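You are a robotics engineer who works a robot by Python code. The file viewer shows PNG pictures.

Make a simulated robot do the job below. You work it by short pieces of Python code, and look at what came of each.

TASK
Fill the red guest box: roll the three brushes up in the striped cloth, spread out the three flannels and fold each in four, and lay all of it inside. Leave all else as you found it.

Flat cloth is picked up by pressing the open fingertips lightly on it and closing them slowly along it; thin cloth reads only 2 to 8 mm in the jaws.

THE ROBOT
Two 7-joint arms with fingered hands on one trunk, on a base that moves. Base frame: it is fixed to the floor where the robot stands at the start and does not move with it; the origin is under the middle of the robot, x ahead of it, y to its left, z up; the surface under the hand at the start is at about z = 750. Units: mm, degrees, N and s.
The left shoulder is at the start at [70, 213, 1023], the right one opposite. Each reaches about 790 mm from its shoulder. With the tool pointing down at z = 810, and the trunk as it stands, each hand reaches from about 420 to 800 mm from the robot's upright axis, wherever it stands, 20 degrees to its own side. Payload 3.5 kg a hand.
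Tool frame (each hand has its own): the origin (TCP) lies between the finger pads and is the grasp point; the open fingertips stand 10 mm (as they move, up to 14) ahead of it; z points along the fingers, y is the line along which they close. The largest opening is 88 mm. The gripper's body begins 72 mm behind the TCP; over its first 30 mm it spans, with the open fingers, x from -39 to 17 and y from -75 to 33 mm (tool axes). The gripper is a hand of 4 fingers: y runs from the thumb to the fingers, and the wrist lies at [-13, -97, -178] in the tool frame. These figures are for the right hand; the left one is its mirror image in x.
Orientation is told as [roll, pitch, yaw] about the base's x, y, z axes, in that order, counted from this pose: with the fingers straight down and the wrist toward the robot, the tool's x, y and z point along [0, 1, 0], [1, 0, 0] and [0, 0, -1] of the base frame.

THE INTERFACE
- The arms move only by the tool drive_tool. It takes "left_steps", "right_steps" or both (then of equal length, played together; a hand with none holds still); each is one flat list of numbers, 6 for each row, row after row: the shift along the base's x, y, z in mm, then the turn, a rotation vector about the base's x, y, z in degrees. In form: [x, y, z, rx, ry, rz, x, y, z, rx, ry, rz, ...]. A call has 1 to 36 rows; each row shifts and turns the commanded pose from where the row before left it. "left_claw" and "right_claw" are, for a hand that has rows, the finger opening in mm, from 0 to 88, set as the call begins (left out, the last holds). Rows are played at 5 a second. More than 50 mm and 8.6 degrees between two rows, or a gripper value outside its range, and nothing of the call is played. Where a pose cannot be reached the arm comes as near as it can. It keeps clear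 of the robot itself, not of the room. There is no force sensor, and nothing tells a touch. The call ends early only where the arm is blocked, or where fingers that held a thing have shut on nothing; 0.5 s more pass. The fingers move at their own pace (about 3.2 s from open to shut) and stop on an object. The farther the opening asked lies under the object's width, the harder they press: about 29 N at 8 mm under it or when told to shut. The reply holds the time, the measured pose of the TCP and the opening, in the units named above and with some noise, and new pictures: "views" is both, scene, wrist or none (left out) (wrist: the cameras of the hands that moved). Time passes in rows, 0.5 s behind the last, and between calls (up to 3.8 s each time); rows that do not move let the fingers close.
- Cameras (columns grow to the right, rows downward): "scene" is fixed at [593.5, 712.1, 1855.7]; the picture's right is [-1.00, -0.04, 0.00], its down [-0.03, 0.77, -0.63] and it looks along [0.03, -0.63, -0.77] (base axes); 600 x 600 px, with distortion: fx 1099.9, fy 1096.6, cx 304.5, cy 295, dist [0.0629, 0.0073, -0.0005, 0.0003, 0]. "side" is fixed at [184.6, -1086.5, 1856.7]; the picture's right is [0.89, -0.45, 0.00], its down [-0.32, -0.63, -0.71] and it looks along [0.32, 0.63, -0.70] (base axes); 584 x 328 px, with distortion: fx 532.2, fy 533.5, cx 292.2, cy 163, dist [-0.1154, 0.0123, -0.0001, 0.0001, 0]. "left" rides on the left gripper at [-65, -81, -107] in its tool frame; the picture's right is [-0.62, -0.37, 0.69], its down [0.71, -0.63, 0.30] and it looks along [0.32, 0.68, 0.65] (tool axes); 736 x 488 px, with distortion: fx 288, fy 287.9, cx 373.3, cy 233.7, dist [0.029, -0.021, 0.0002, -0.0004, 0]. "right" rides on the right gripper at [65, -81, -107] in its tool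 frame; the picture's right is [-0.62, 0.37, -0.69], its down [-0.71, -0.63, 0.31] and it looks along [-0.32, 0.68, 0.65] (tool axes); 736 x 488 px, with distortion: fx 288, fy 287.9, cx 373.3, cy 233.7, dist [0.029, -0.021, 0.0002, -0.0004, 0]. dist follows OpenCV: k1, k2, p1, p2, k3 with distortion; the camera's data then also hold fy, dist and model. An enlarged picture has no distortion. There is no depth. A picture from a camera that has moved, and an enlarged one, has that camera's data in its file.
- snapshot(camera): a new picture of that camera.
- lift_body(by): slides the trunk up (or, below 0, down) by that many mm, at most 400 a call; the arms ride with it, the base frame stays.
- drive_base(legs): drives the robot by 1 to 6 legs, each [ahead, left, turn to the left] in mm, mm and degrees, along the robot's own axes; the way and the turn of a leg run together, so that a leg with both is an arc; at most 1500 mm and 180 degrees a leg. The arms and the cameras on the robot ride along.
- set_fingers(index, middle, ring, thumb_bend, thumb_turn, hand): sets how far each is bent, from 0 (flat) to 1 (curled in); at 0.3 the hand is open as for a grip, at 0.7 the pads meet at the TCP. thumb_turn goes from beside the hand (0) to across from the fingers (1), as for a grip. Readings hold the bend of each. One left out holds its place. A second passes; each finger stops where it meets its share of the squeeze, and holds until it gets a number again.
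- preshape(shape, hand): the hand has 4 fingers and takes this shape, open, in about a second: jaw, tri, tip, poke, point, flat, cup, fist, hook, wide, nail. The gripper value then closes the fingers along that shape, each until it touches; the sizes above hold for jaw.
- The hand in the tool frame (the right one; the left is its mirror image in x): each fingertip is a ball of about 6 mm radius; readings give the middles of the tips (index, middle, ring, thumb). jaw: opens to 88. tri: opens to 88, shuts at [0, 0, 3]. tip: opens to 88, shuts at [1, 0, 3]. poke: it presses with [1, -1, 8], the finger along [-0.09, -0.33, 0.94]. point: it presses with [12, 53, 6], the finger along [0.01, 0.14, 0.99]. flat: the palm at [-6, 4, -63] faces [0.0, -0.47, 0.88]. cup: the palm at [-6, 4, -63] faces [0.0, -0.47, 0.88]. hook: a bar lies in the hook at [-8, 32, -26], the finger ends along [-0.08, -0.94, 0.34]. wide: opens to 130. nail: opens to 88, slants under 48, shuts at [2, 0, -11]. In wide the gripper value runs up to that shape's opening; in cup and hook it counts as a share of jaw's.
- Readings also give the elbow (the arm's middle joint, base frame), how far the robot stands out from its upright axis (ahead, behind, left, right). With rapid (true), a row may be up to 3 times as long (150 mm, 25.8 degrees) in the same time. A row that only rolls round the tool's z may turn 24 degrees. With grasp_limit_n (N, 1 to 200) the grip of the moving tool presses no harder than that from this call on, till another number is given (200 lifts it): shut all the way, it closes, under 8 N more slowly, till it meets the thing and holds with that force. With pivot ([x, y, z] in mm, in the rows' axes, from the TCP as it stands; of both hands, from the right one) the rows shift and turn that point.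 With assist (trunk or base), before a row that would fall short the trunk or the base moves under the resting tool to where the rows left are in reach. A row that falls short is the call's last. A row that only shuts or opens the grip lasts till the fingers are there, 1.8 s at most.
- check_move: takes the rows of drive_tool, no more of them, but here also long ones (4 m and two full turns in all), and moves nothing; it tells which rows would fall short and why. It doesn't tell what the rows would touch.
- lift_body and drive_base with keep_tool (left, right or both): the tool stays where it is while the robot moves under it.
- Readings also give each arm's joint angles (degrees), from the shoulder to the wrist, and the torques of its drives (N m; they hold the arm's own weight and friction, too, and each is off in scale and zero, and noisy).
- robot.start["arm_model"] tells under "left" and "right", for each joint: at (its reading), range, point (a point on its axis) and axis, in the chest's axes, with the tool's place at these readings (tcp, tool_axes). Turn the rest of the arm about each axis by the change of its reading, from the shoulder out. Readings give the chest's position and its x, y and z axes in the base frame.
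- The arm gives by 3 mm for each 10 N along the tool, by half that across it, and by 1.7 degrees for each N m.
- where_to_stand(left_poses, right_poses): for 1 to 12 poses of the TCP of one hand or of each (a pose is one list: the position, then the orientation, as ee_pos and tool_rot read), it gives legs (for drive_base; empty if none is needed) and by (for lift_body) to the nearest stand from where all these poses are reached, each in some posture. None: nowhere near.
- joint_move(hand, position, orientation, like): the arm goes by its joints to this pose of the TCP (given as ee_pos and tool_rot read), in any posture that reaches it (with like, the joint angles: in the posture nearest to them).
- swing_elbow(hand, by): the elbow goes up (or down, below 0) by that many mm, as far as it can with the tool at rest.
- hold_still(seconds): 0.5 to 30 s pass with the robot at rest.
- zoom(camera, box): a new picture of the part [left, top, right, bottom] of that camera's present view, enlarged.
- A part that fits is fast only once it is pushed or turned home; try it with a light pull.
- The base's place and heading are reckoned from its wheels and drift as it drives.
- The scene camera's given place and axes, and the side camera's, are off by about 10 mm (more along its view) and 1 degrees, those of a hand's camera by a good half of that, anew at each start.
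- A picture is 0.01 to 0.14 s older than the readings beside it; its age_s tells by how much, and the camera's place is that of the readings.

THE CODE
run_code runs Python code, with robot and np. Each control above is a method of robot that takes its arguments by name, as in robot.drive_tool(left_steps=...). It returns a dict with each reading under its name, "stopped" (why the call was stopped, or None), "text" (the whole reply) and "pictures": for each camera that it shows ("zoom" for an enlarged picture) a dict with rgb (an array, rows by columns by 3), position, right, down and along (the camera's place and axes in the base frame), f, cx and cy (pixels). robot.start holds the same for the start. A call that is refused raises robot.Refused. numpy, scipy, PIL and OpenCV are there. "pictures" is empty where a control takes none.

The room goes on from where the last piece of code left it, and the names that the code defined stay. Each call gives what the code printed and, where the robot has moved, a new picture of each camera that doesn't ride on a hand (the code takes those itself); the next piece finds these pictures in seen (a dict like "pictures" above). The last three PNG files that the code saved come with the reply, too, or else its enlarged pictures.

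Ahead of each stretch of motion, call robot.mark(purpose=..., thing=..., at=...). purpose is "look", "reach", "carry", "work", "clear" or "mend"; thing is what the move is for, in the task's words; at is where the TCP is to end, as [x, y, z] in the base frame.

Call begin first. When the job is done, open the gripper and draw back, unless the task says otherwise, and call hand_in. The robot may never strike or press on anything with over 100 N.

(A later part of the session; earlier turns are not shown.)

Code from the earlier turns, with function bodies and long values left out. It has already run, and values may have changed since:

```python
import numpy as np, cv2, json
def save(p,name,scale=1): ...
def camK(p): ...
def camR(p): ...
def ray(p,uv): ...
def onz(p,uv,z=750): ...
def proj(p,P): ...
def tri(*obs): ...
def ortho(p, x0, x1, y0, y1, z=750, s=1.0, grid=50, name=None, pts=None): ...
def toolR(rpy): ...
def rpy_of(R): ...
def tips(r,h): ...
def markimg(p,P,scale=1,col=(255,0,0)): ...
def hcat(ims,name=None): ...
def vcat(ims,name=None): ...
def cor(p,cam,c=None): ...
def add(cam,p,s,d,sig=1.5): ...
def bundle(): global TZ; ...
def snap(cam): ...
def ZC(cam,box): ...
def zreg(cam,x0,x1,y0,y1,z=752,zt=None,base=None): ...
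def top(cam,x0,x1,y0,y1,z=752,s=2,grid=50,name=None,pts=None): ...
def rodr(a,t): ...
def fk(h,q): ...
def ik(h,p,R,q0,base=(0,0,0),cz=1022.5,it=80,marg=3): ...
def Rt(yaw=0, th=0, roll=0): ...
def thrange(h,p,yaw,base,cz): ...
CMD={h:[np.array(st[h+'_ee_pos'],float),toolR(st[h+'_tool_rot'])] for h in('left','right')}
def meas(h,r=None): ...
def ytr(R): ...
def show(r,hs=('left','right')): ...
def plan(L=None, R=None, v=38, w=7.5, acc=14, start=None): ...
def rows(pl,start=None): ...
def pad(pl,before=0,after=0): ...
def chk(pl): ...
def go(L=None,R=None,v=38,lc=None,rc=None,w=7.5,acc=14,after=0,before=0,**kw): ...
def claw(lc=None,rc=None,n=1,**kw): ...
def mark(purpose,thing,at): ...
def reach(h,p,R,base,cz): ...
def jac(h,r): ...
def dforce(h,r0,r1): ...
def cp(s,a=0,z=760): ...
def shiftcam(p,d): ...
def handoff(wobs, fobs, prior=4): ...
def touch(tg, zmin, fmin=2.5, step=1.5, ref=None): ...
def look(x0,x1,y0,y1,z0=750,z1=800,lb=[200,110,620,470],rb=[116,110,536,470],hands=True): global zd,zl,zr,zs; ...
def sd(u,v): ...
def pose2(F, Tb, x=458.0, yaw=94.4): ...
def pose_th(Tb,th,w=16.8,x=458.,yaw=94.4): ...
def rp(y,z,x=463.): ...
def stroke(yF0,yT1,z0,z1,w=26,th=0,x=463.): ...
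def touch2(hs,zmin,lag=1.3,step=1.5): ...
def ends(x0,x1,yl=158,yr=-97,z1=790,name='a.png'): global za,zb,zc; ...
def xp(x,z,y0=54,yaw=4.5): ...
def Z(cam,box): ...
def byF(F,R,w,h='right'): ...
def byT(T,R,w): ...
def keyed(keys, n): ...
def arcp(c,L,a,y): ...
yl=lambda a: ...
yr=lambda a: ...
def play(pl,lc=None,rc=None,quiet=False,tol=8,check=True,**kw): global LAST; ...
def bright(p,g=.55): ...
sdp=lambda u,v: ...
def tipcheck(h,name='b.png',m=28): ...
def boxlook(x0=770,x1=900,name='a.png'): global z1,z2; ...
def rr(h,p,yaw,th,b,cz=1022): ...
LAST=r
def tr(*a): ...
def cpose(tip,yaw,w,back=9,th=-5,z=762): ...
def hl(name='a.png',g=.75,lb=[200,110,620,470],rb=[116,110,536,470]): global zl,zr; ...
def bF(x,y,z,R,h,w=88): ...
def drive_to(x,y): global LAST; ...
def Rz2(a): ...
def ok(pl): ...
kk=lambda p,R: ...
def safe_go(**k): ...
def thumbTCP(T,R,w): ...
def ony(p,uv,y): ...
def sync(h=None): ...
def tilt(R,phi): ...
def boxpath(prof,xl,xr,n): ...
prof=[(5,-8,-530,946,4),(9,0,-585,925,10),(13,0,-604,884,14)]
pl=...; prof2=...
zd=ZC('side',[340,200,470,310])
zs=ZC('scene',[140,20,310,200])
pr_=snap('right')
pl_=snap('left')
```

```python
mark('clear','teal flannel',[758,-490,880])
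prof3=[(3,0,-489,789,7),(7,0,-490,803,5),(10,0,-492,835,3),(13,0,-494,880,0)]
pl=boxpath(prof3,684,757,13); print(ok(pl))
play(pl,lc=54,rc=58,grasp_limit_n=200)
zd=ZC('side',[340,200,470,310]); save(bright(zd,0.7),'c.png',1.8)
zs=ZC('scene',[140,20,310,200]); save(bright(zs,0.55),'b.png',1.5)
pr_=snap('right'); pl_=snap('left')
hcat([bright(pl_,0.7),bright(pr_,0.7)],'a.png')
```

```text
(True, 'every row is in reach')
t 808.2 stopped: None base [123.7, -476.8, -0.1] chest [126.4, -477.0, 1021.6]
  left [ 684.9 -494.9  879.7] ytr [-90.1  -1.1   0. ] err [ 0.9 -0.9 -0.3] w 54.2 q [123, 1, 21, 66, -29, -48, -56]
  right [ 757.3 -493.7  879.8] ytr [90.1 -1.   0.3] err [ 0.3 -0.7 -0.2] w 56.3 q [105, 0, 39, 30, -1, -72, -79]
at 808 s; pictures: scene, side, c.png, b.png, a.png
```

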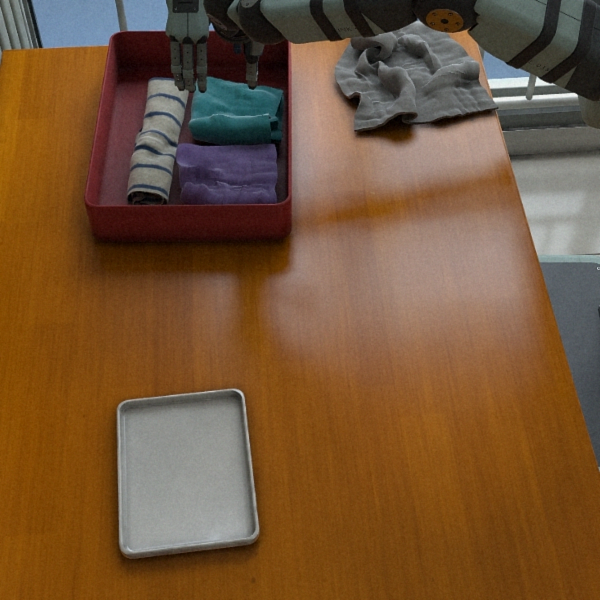

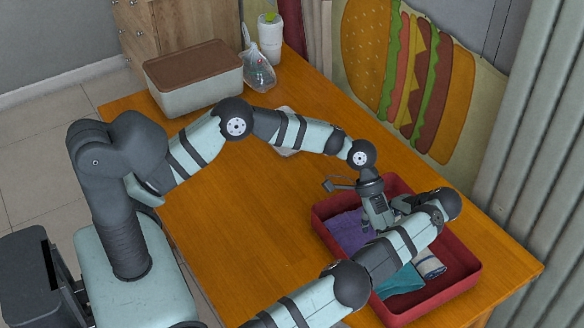

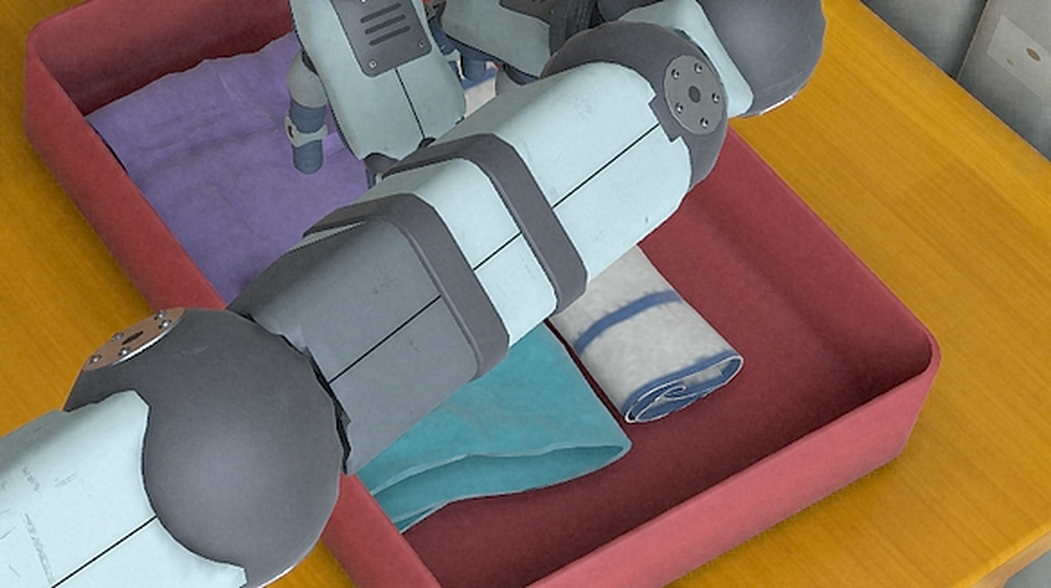

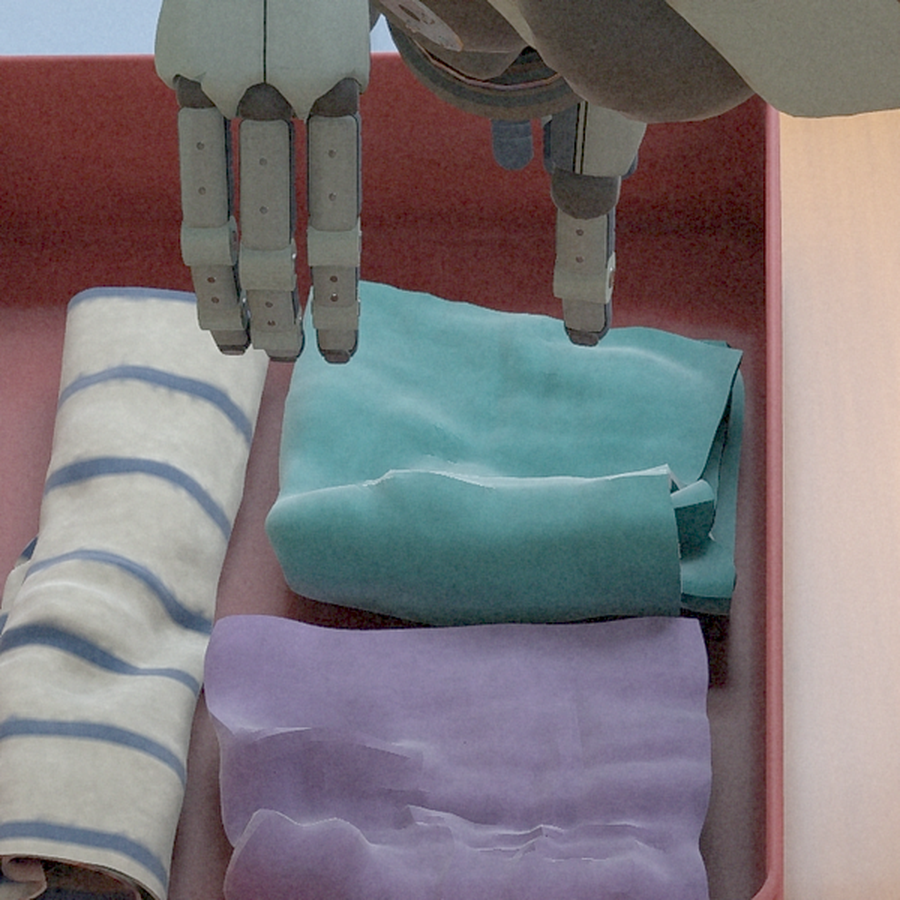

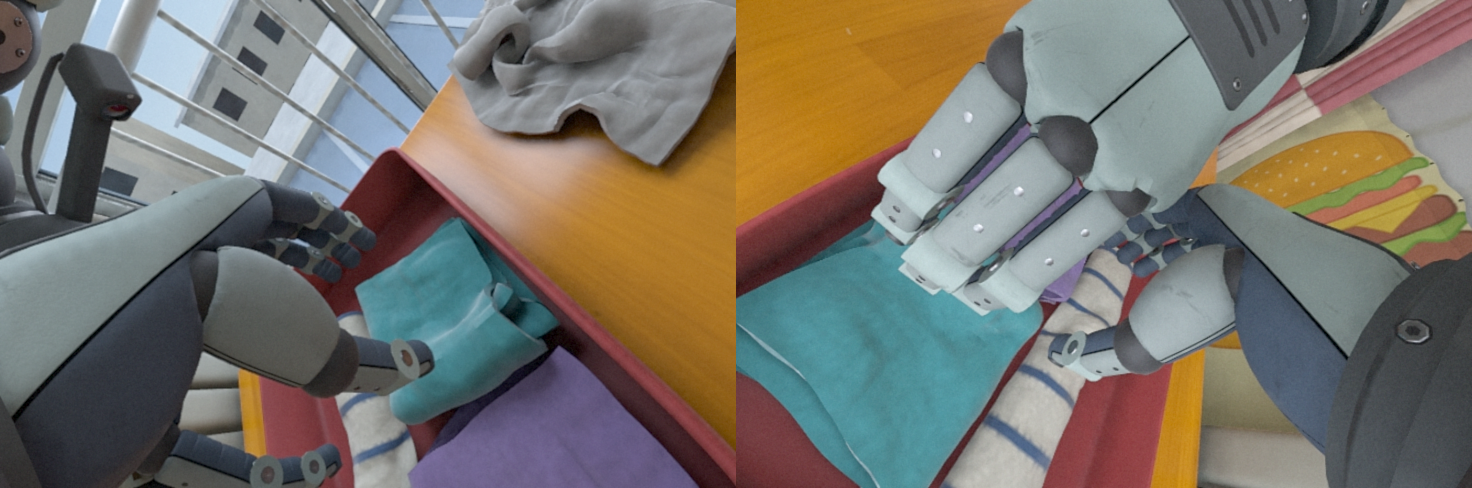

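```python
z1=ZC('left',[340,200,600,440]); save(bright(z1,0.65),'a.png',1.6)
z2=ZC('left',[450,240,580,360]); save(bright(z2,0.6),'b.png',1.6)
z3=ZC('scene',[230,70,300,160]); save(bright(z3,0.5),'c.png',1.5)
print(tr((zs,(668/1.5,467/1.5)),(pl_,(490,296))))
```

```text
(array([ 665. , -489.8,  801.6]), [1.3, 1.3])
at 808 s; pictures: a.png, b.png, c.png
```

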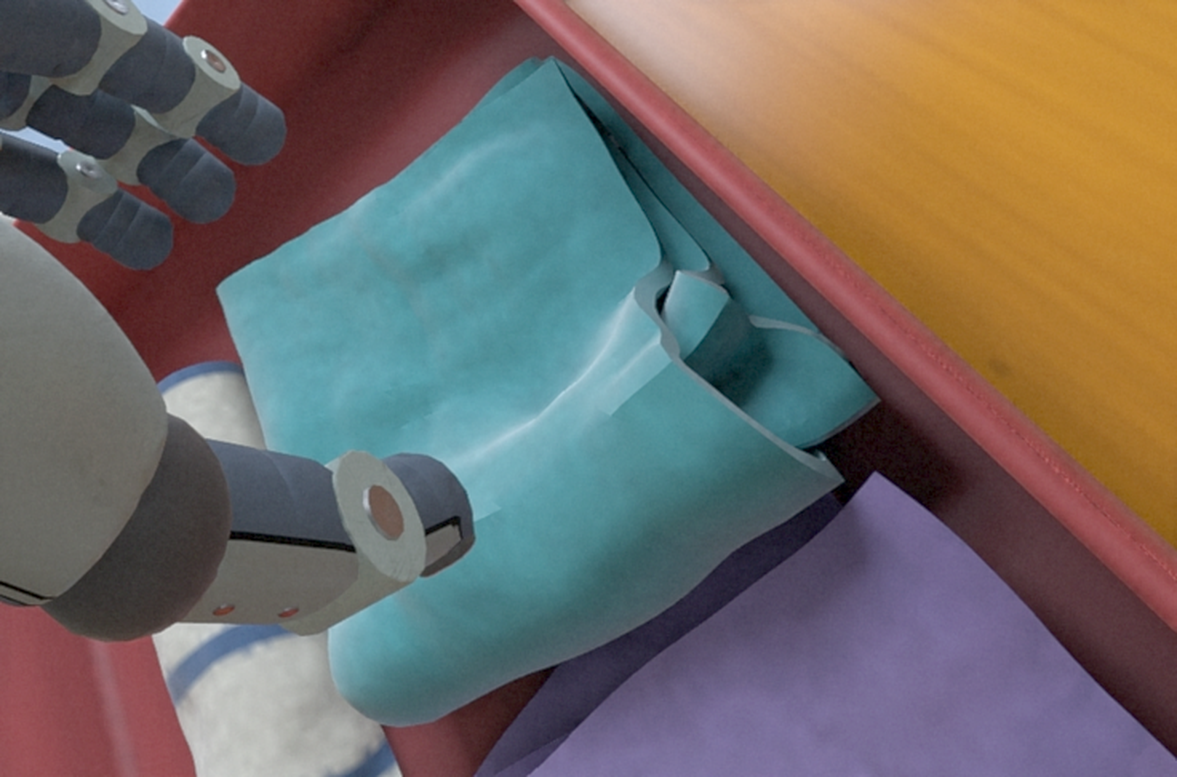

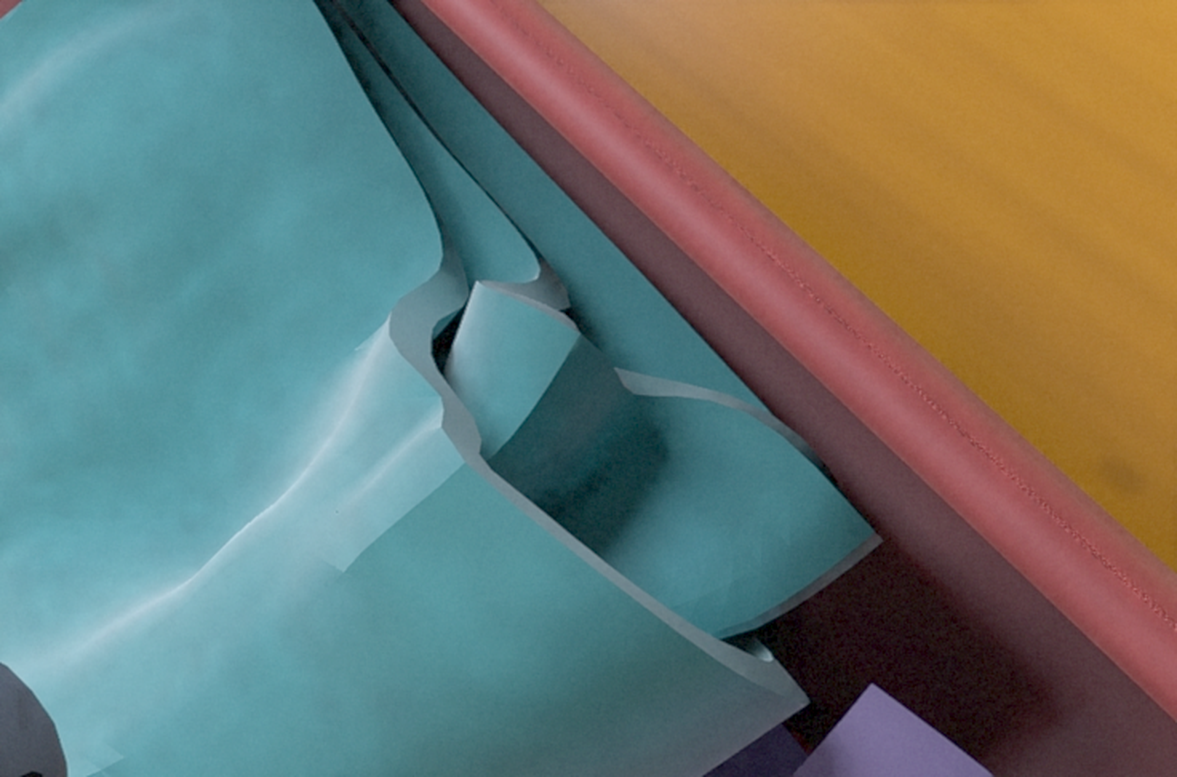

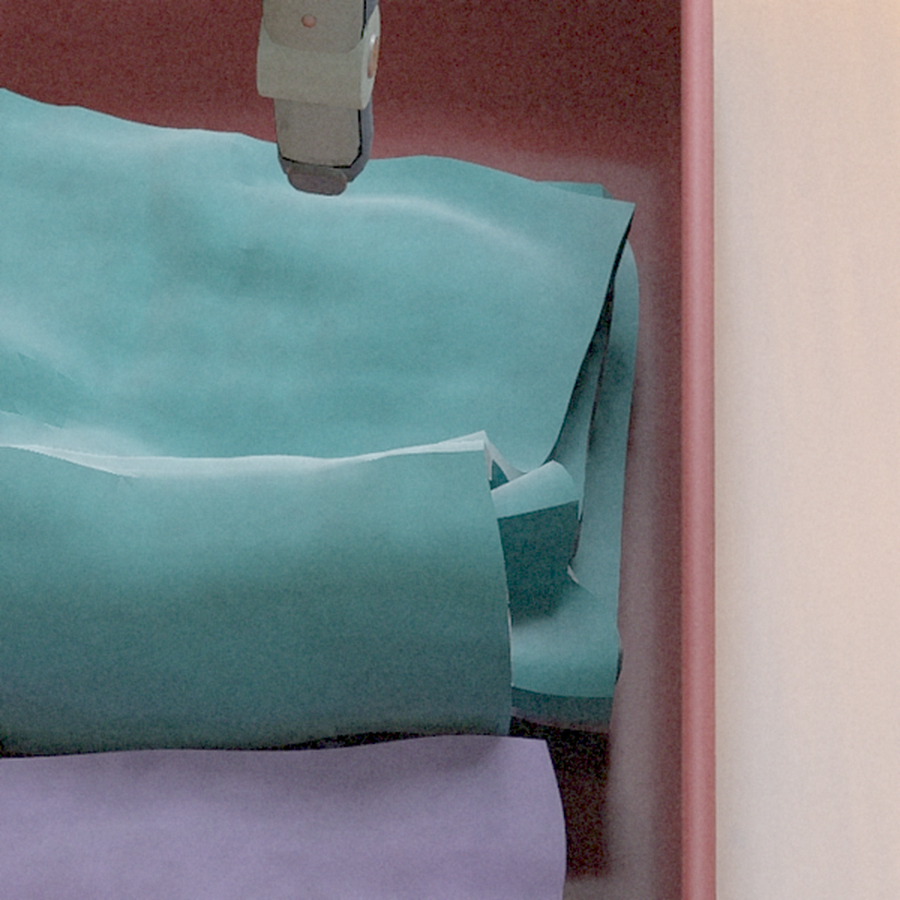

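```python
mark('mend','teal flannel, smooth its spine',[757,-515,784])
RLs=tilt(Rt(-90,0,0),-8); RRs=tilt(Rt(90,0,0),-8)
print(RLs[:,2],RRs[:,2])
def pinz(w): return 772.5+3.3+(w/2+6)*np.sin(np.radians(8))
n=11
Lk=[(0,CMD['left'][0],CMD['left'][1]),(6,np.array([686,-524,815.]),RLs),(n,np.array([686,-528,pinz(14)+5]),RLs)]
Rk=[(0,CMD['right'][0],CMD['right'][1]),(6,np.array([757,-524,815.]),RRs),(n,np.array([757,-528,pinz(14)+5]),RRs)]
pl={'left':keyed(Lk,n),'right':keyed(Rk,n)}
print(ok(pl)); play(pl,lc=14,rc=14,grasp_limit_n=200)
print(tips(LAST,'left'),tips(LAST,'right'))
r=touch2(['left','right'],775,lag=1.2)
print(tips(LAST,'left'),tips(LAST,'right'))
hl()
```

```text
[ 0.          0.1391731  -0.99026807] [ 0.          0.1391731  -0.99026807]
(True, 'every row is in reach')
t 811.5 stopped: None base [123.7, -476.8, -0.1] chest [125.8, -477.4, 1021.5]
  left [ 686.1 -529.3  782.5] ytr [-90.2   8.   -0.3] err [ 0.1 -1.3 -0.1] w 11.9 q [112, -11, 17, 57, -23, -45, -56]
  right [ 757.4 -528.9  782.3] ytr [90.3 -7.8  0.1] err [ 0.4 -0.9 -0.3] w 14.5 q [94, 7, 41, 32, -9, -66, -85]
[[ 681.13994952 -540.51383041  776.90822866]
 [ 695.13184454 -542.5051834   776.35924145]
 [ 709.94851792 -542.49633213  779.52090427]
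 [ 685.33238398 -516.27446487  781.80992746]] [[ 752.52841367 -516.30598417  780.80721335]
 [ 766.32578306 -515.60479745  781.37372472]
 [ 780.12323261 -514.48558584  783.30963568]
 [ 757.46061637 -541.54343825  777.33816618]]
{'left': (782.6, -0.1), 'right': (782.6, -0.3)}
{'left': (781.1, 0.2), 'right': (781.1, -0.3)}
{'left': (779.6, -0.1), 'right': (779.6, 0.7)}
{'left': (778.1, 0.1), 'right': (778.1, 0.7)}
{'left': (776.6, 0.7), 'right': (776.6, 1.3)}
{'left': (775.1, 0.7), 'right': (776.6, 1.2)}
{'left': (775.1, 0.6), 'right': (775.1, 2.4)}
[[ 681.74901347 -541.90650523  772.09703547]
 [ 695.44772884 -540.97452309  770.87367678]
 [ 709.85719325 -541.4631801   773.99273909]
 [ 686.94355329 -514.32295347  775.45328759]] [[ 751.64009886 -516.2721595   776.45797868]
 [ 765.93523003 -515.30901167  776.60484997]
 [ 779.72643071 -514.19637044  778.5884863 ]
 [ 757.0722016  -541.35602546  772.62366926]]
at 816 s; pictures: scene, side, a.png
```

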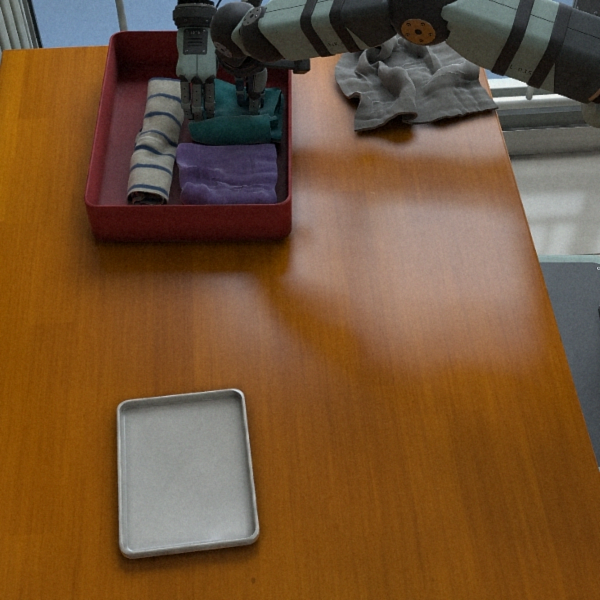

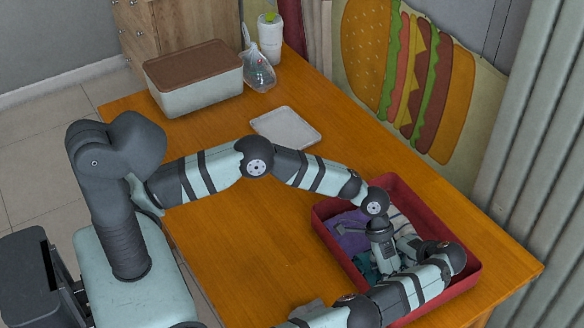

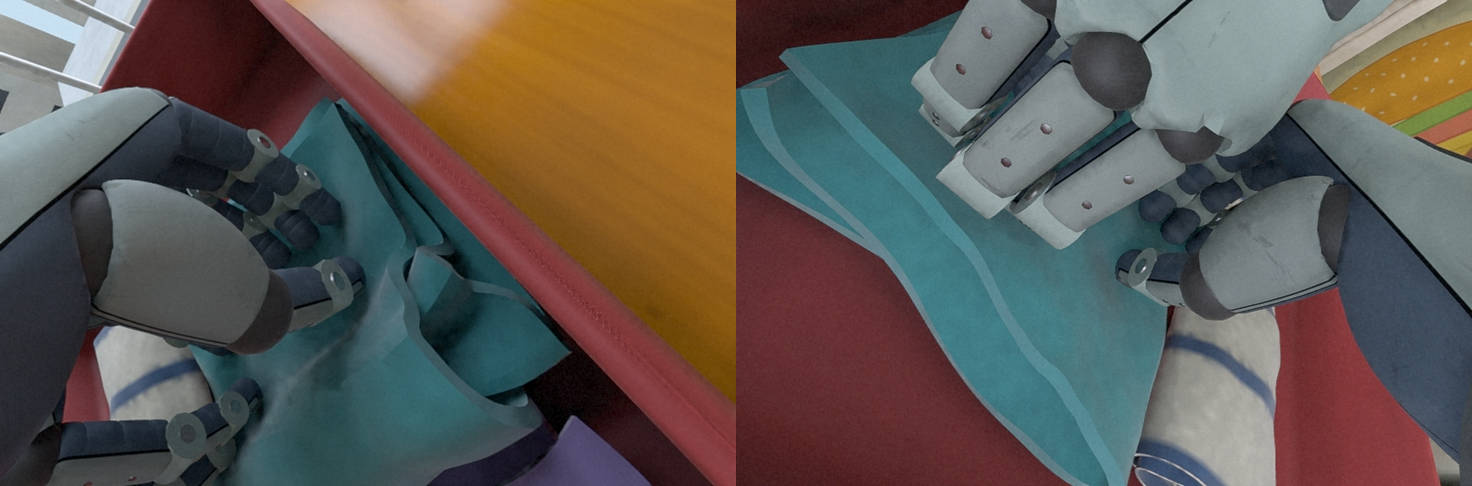

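```python
zL=774.3; zR=775.8
go(L=[(np.array([686,-550,zL]),RLs)],R=[(np.array([757,-550,zR]),RRs)],v=8,acc=5)
n=15
pl={'left':[],'right':[]}
for k in range(1,n+1):
    t=min(1,max(0,(k-1)/13))
    pl['left'].append((np.array([686,-550+36*t,zL+6.0*t]),RLs)); pl['right'].append((np.array([757,-550+36*t,zR+6.0*t]),RRs))
play(pl,lc=88,rc=88,grasp_limit_n=200)
print(tips(LAST,'left'),tips(LAST,'right'))
hl()
zs=ZC('scene',[140,20,310,200]); save(bright(zs,0.55),'b.png',1.5)
```

```text
t 817.8 stopped: None base [123.7, -476.8, -0.1] chest [125.2, -476.7, 1021.6]
  left [ 686.3 -549.4  774.3] ytr [-90.2   8.   -0.3] err [0.3 0.6 0. ] w 8.7 q [109, -14, 18, 52, -22, -46, -55]
  right [ 756.7 -548.7  777.2] ytr [90.2 -8.2  0.1] err [-0.3  1.3  1.4] w 14.8 q [93, 9, 41, 32, -10, -67, -86]
t 822.4 stopped: None base [123.7, -476.9, -0.1] chest [126.2, -477.5, 1021.8]
  left [ 686.4 -514.5  780.4] ytr [-90.1   8.   -0.1] err [ 0.4 -0.5  0.1] w 81.2 q [113, -10, 16, 59, -24, -44, -57]
  right [ 757.2 -514.2  782.3] ytr [90.1 -8.1  0. ] err [ 0.2 -0.2  0.5] w 83.2 q [94, 5, 41, 31, -9, -65, -84]
[[ 680.91044192 -563.71294592  771.37111823]
 [ 694.91049558 -563.28220293  771.00648404]
 [ 709.01321494 -564.82412506  773.89885033]
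 [ 685.48610459 -464.26575147  786.55264735]] [[ 753.11649984 -466.36147428  787.4933114 ]
 [ 766.71312361 -464.41516843  786.04980328]
 [ 780.21213683 -463.838006    789.96688453]
 [ 756.88703906 -564.07000578  774.2934665 ]]
at 824 s; pictures: scene, side, a.png, b.png
```

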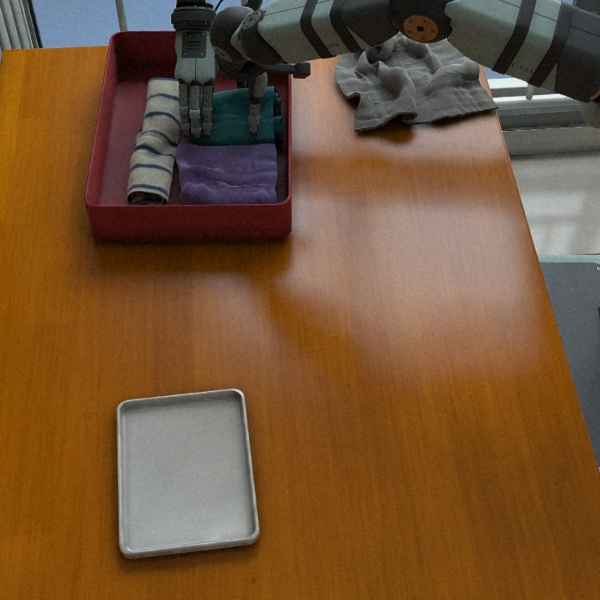

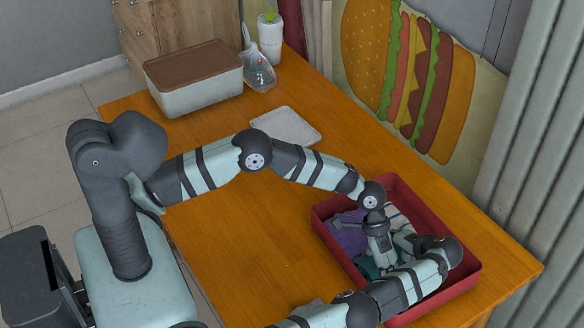

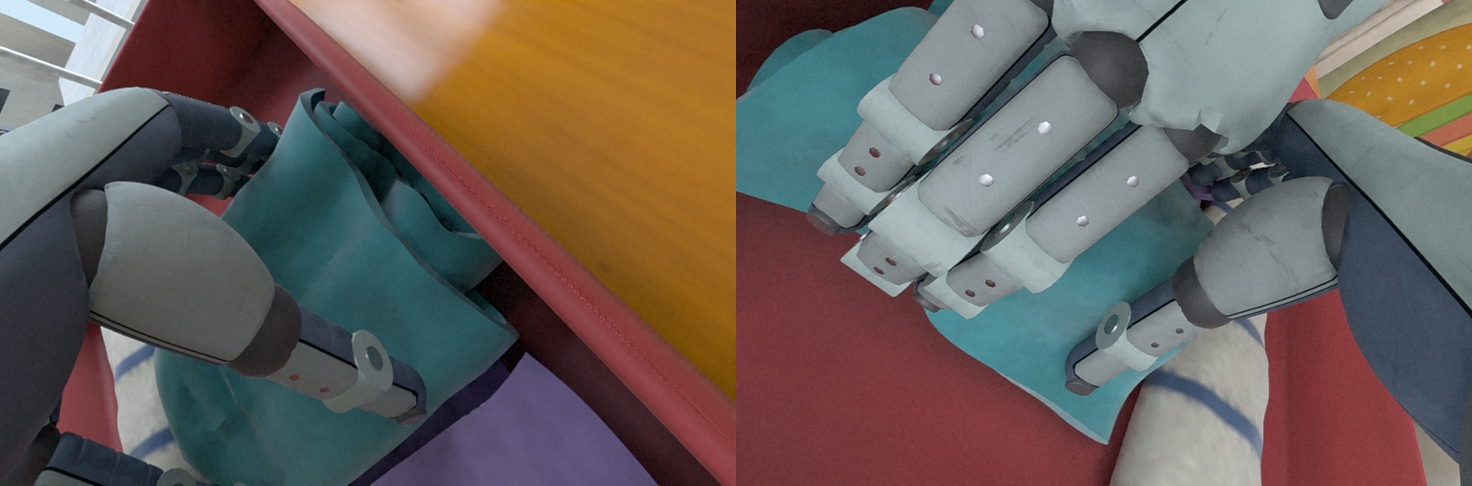

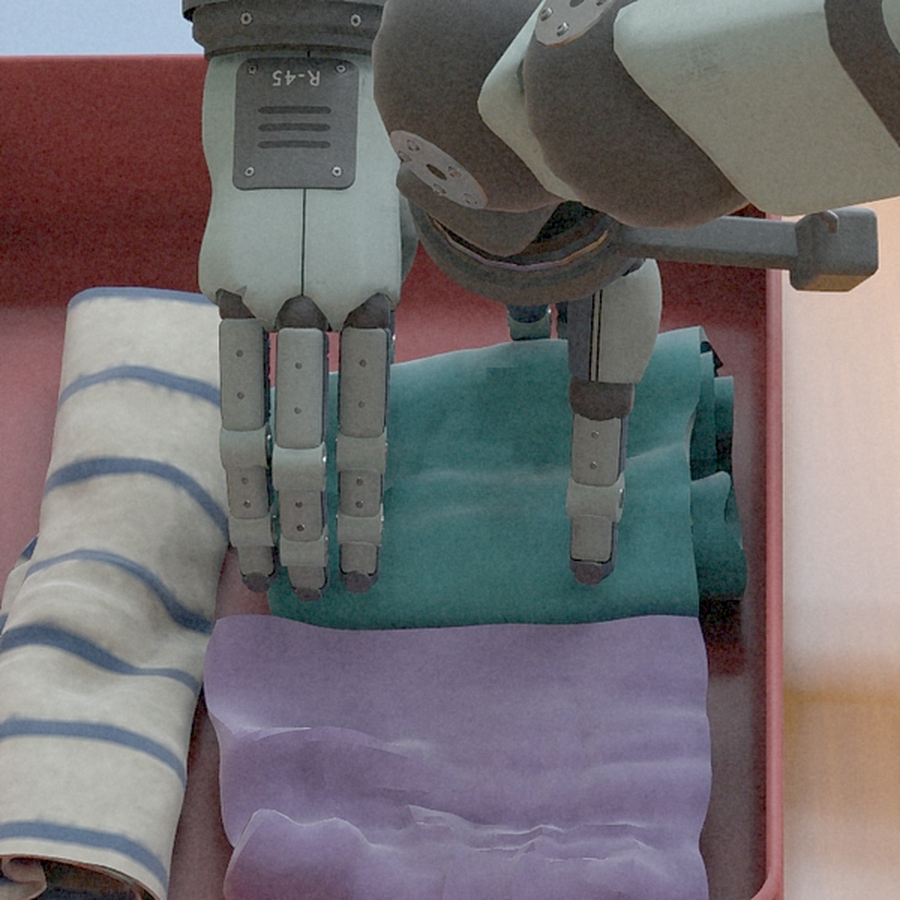

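```python
mark('mend','teal flannel',[757,-520,860])
go(L=[(np.array([686,-520,860.]),Rt(-90,0,0))],R=[(np.array([757,-520,860.]),Rt(90,0,0))],v=20,acc=7,after=1)
pr_=snap('right'); pl_=snap('left')
z1=ZC('left',[340,180,600,440]); z2=ZC('right',[0,200,360,488])
hcat([bright(z1,0.65),bright(z2,0.7)],'a.png')
zs=ZC('scene',[170,50,300,180]); save(bright(zs,0.55),'b.png',1.5)
zd=ZC('side',[350,220,450,310]); save(bright(zd,0.7),'c.png',1.8)
```

```text
t 825.9 stopped: None base [123.7, -476.8, -0.1] chest [126.2, -477.3, 1021.8]
  left [ 686.8 -519.7  859.5] ytr [-90.1   0.2   0. ] err [ 0.8  0.3 -0.5] w 87.6 q [120, -4, 21, 62, -29, -47, -54]
  right [ 757.4 -519.7  860.4] ytr [89.9 -0.3  0.1] err [0.4 0.3 0.4] w 83.2 q [106, 3, 36, 35, -5, -69, -79]
at 826 s; pictures: scene, side, a.png, b.png, c.png
```

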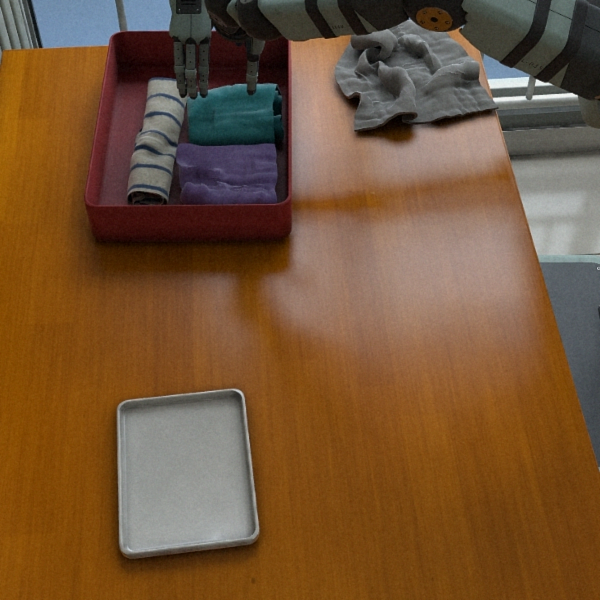

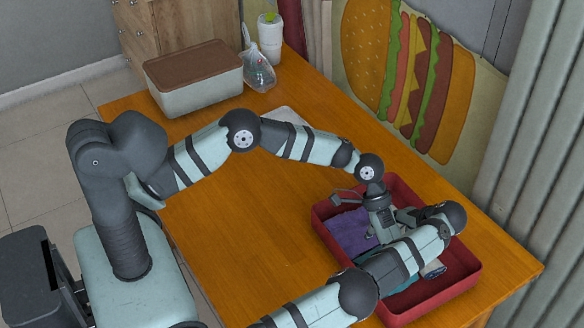

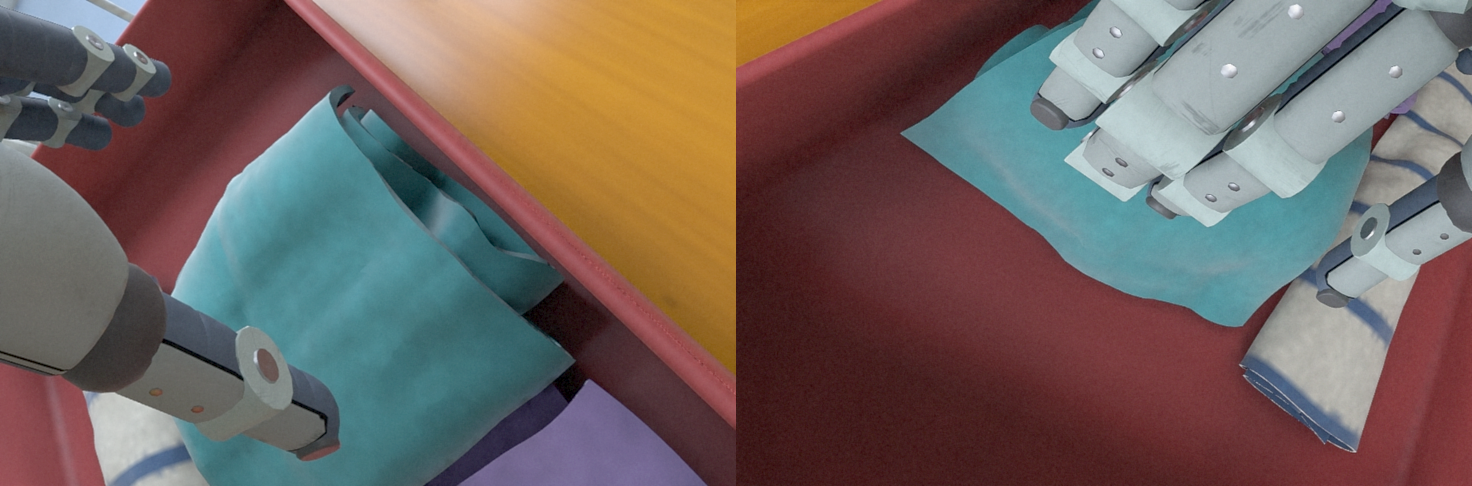

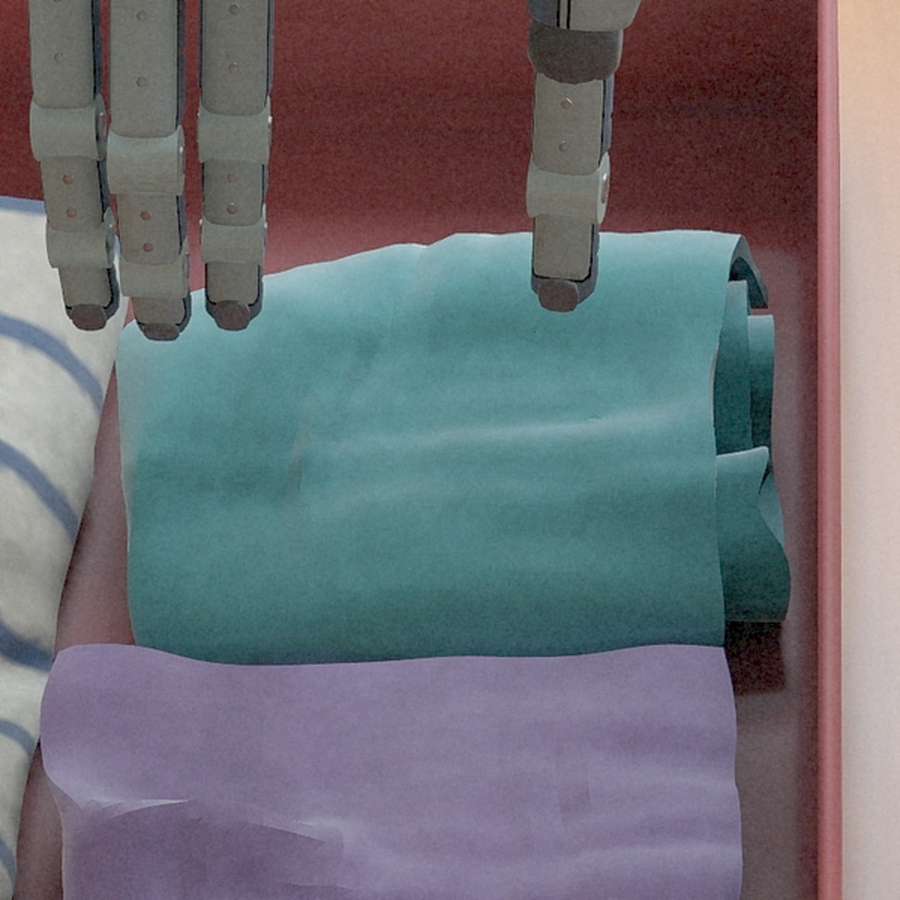

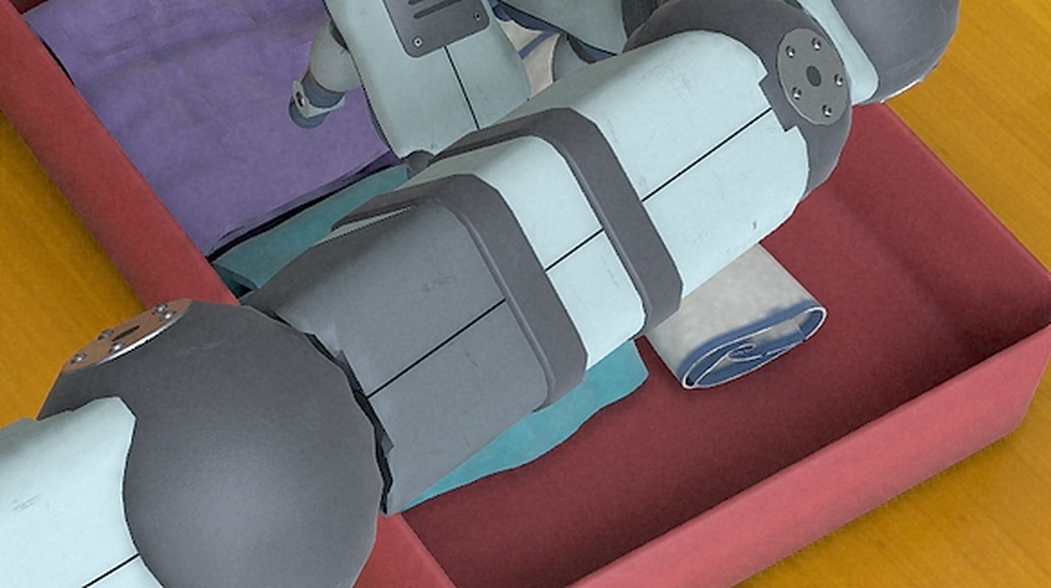

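```python
z1=ZC('left',[440,200,580,360]); save(bright(z1,0.55),'a.png',1.7)
z3=ZC('scene',[250,75,300,155]); save(bright(z3,0.45),'c.png',1.6)
z2=ZC('right',[80,190,260,330]); save(bright(z2,0.6),'b.png',1.5)
```

```text
at 826 s; pictures: a.png, c.png, b.png
```

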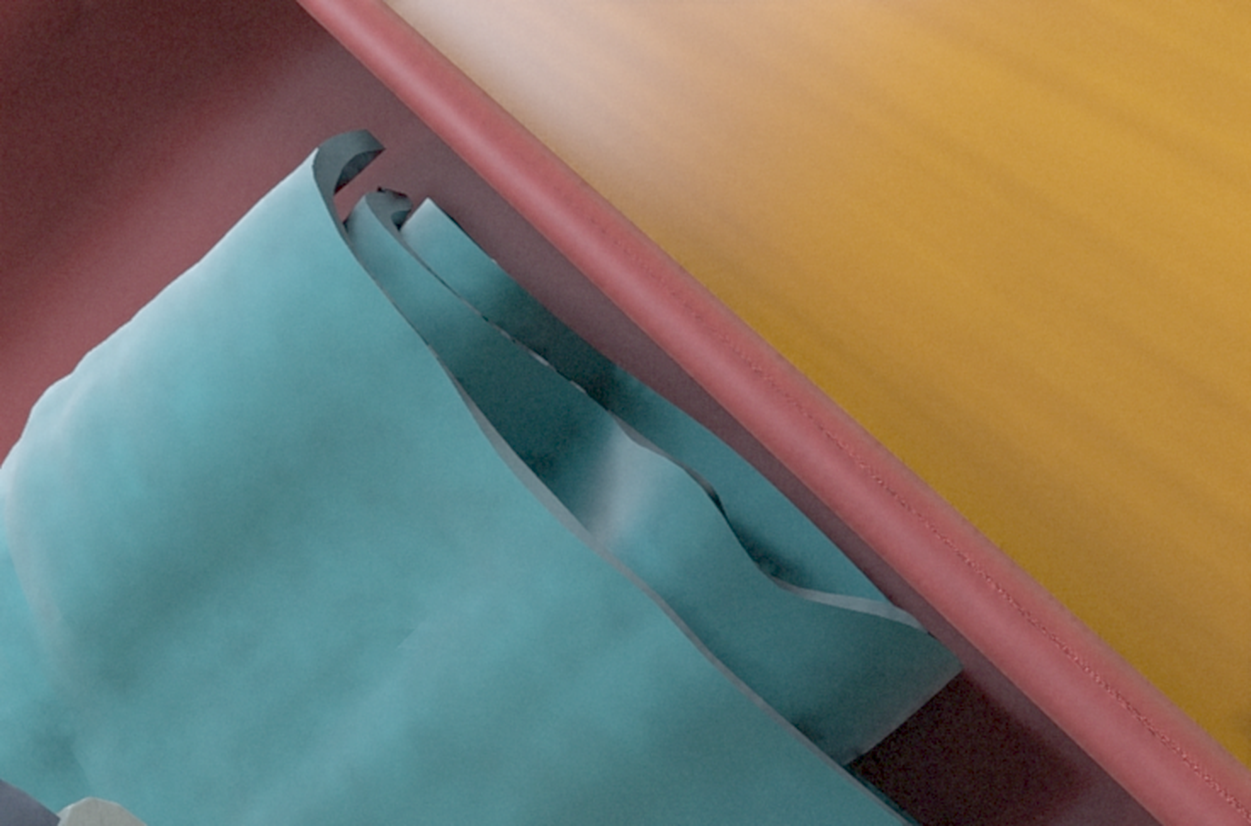

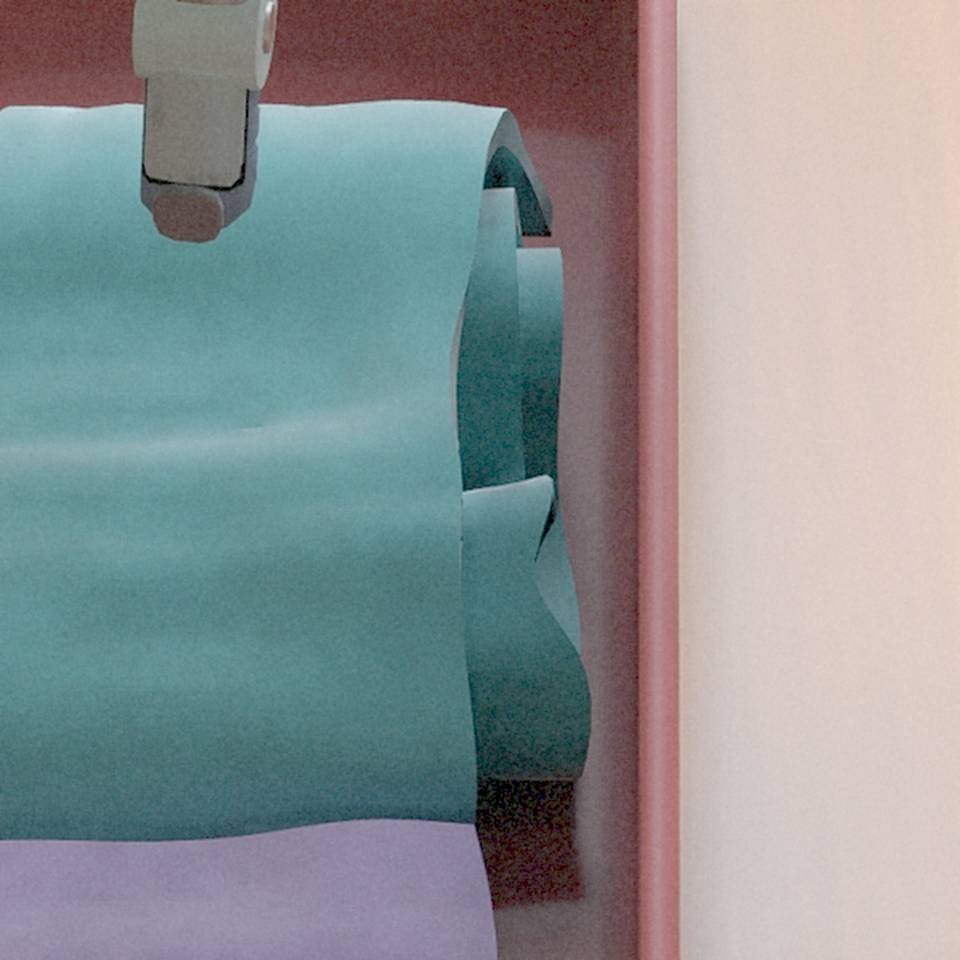

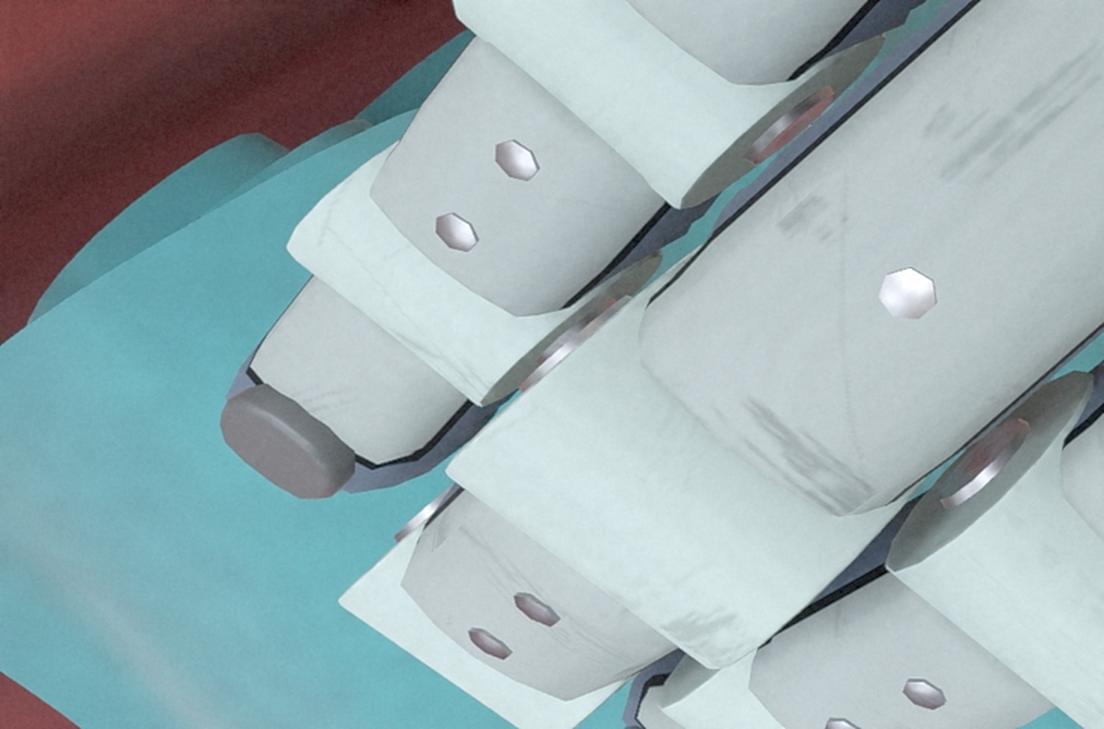

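```python
for nm,a,b in [('L1 crest',(505,110),(325,143)),('L1 corner',(550,235),(383,148)),('L2 crest',(513,190),(370,195)),('L3 crest',(560,250),(428,200)),('L2 pleat',(549,478),(625,425)),('inner nose',(583,776),(960,668))]:
    print(nm,tr((z3,(a[0]/1.6,a[1]/1.6)),(z1,(b[0]/1.7,b[1]/1.7))))
z2=ZC('right',[0,200,360,488])
print('L1 near corner',tr((z3,(550/1.6,235/1.6)),(z2,(902-736,132))))
print('L1 far corner',tr((zd,(645/1.8,383/1.8)),(z2,(1243-736,326))))
print('mid end',onz(z2,(1065-736,262),756))
```

```text
L1 crest (array([ 654.4, -558.4,  798. ]), [2.4, 2.4])
L1 corner (array([ 651.4, -569.3,  770.1]), [0.6, 0.6])
L2 crest (array([ 654.4, -551.3,  791.9]), [1.2, 1.2])
L3 crest (array([ 649.5, -548.4,  785.5]), [0.3, 0.3])
L2 pleat (array([ 650.4, -511.1,  781.8]), [0.5, 0.5])
inner nose (array([ 644.9, -475.4,  766. ]), [0.0, 0.0])
L1 near corner (array([ 650.7, -584.6,  758.1]), [2.1, 2.1])
L1 far corner (array([ 792.3, -575.4,  738.1]), [0.5, 0.5])
mid end [ 712.82500371 -590.78033791  756.        ]
at 826 s; pictures: 2028_zoom.png
```

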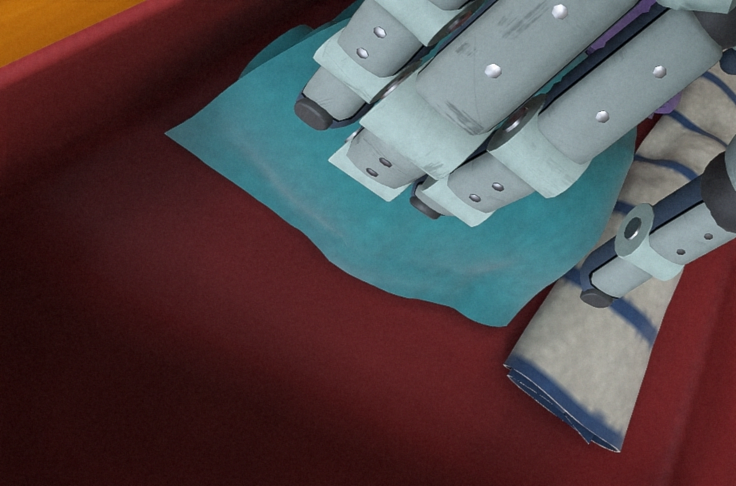

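```python
mark('mend','purple flannel, make room',[720,-337,777])
R0_=Rt(0,-1.2,0); n=14
Lk=[(0,CMD['left'][0],CMD['left'][1]),(4,np.array([680,-450,872.]),Rt(-66,0,0)),(11,np.array([718,-364,835.]),Rt(-4,-1,0)),(n,np.array([720,-361,793.]),R0_)]
Rk=[(0,CMD['right'][0],CMD['right'][1]),(4,np.array([735,-590,880.]),Rt(68,0,0)),(n,np.array([610,-690,900.]),Rt(0,0,0))]
pl={'left':keyed(Lk,n),'right':keyed(Rk,n)}
print(ok(pl)); play(pl,lc=72,rc=56,grasp_limit_n=200)
print(tips(LAST,'left'))
zd=ZC('side',[310,180,460,310]); save(bright(zd,0.7),'c.png',1.8)
pl_=snap('left'); save(bright(pl_,0.7),'a.png',1.5)
```

```text
(True, 'every row is in reach')
Traceback (most recent call last):
  File "code294", line 6, in <module>
    print(ok(pl)); play(pl,lc=72,rc=56,grasp_limit_n=200)
                   ~~~~^^^^^^^^^^^^^^^^^^^^^^^^^^^^^^^^^^
  File "code120", line 13, in play
    r=robot.drive_tool(**a,**kw); LAST=r; LOG.append({k:v for k,v in r.items() if k!='pictures'})
Refused: row 6 steps farther than a row can; nothing moved
at 826 s; pictures: scene, side
```

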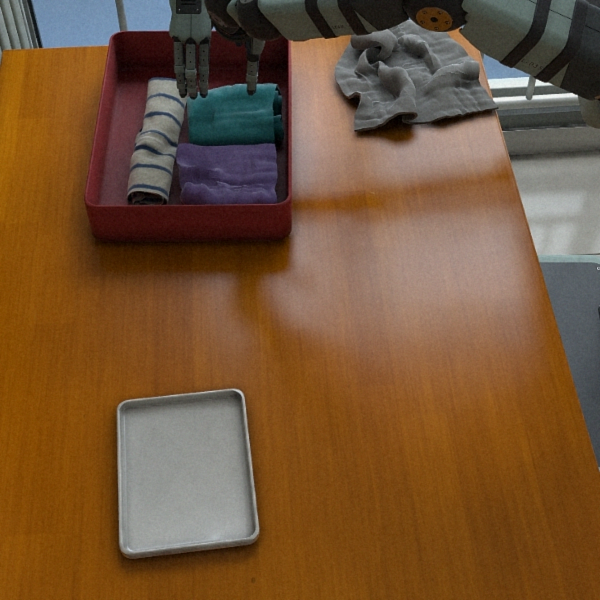

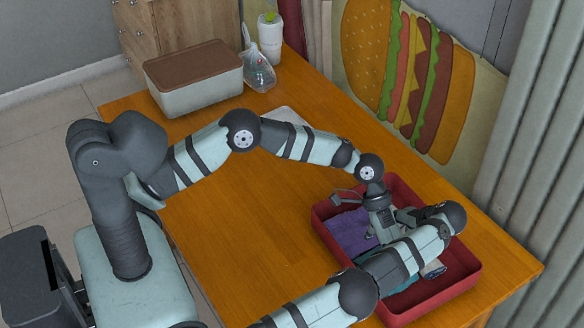

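```python
print(CMD['left'][0],CMD['right'][0])
n=19
Lk=[(0,CMD['left'][0],CMD['left'][1]),(4,np.array([680,-455,868.]),Rt(-78,0,0)),(16,np.array([718,-364,830.]),Rt(-4,-1,0)),(n,np.array([720,-361,793.]),R0_)]
Rk=[(0,CMD['right'][0],CMD['right'][1]),(4,np.array([745,-585,878.]),Rt(78,0,0)),(n,np.array([610,-690,900.]),Rt(0,0,0))]
pl={'left':keyed(Lk,n),'right':keyed(Rk,n)}
print(ok(pl)); play(pl,lc=72,rc=56,grasp_limit_n=200)
print(tips(LAST,'left'))
zd=ZC('side',[310,180,460,310]); save(bright(zd,0.7),'c.png',1.8)
pl_=snap('left'); save(bright(pl_,0.7),'a.png',1.5)
```

```text
[ 686. -520.  860.] [ 757. -520.  860.]
(True, 'every row is in reach')
t 830.8 stopped: None base [123.7, -476.8, -0.1] chest [124.9, -477.8, 1022.5]
  left [ 720.  -361.3  793. ] ytr [-0.3 -1.1  0.2] err [ 0.  -0.3  0. ] w 71.6 q [130, -2, 17, 96, 17, 4, 3]
  right [ 610.2 -690.5  899.4] ytr [ 0.1 -0.3 -0.2] err [ 0.2 -0.5 -0.6] w 56.8 q [155, 32, 28, 124, 40, 3, -13]
[[ 761.82610976 -366.00856517  790.78731919]
 [ 761.79783153 -352.50796523  790.7325336 ]
 [ 763.1075622  -338.32623419  794.10642014]
 [ 678.4719392  -360.27173033  789.10476858]]
at 831 s; pictures: scene, side, c.png, a.png
```

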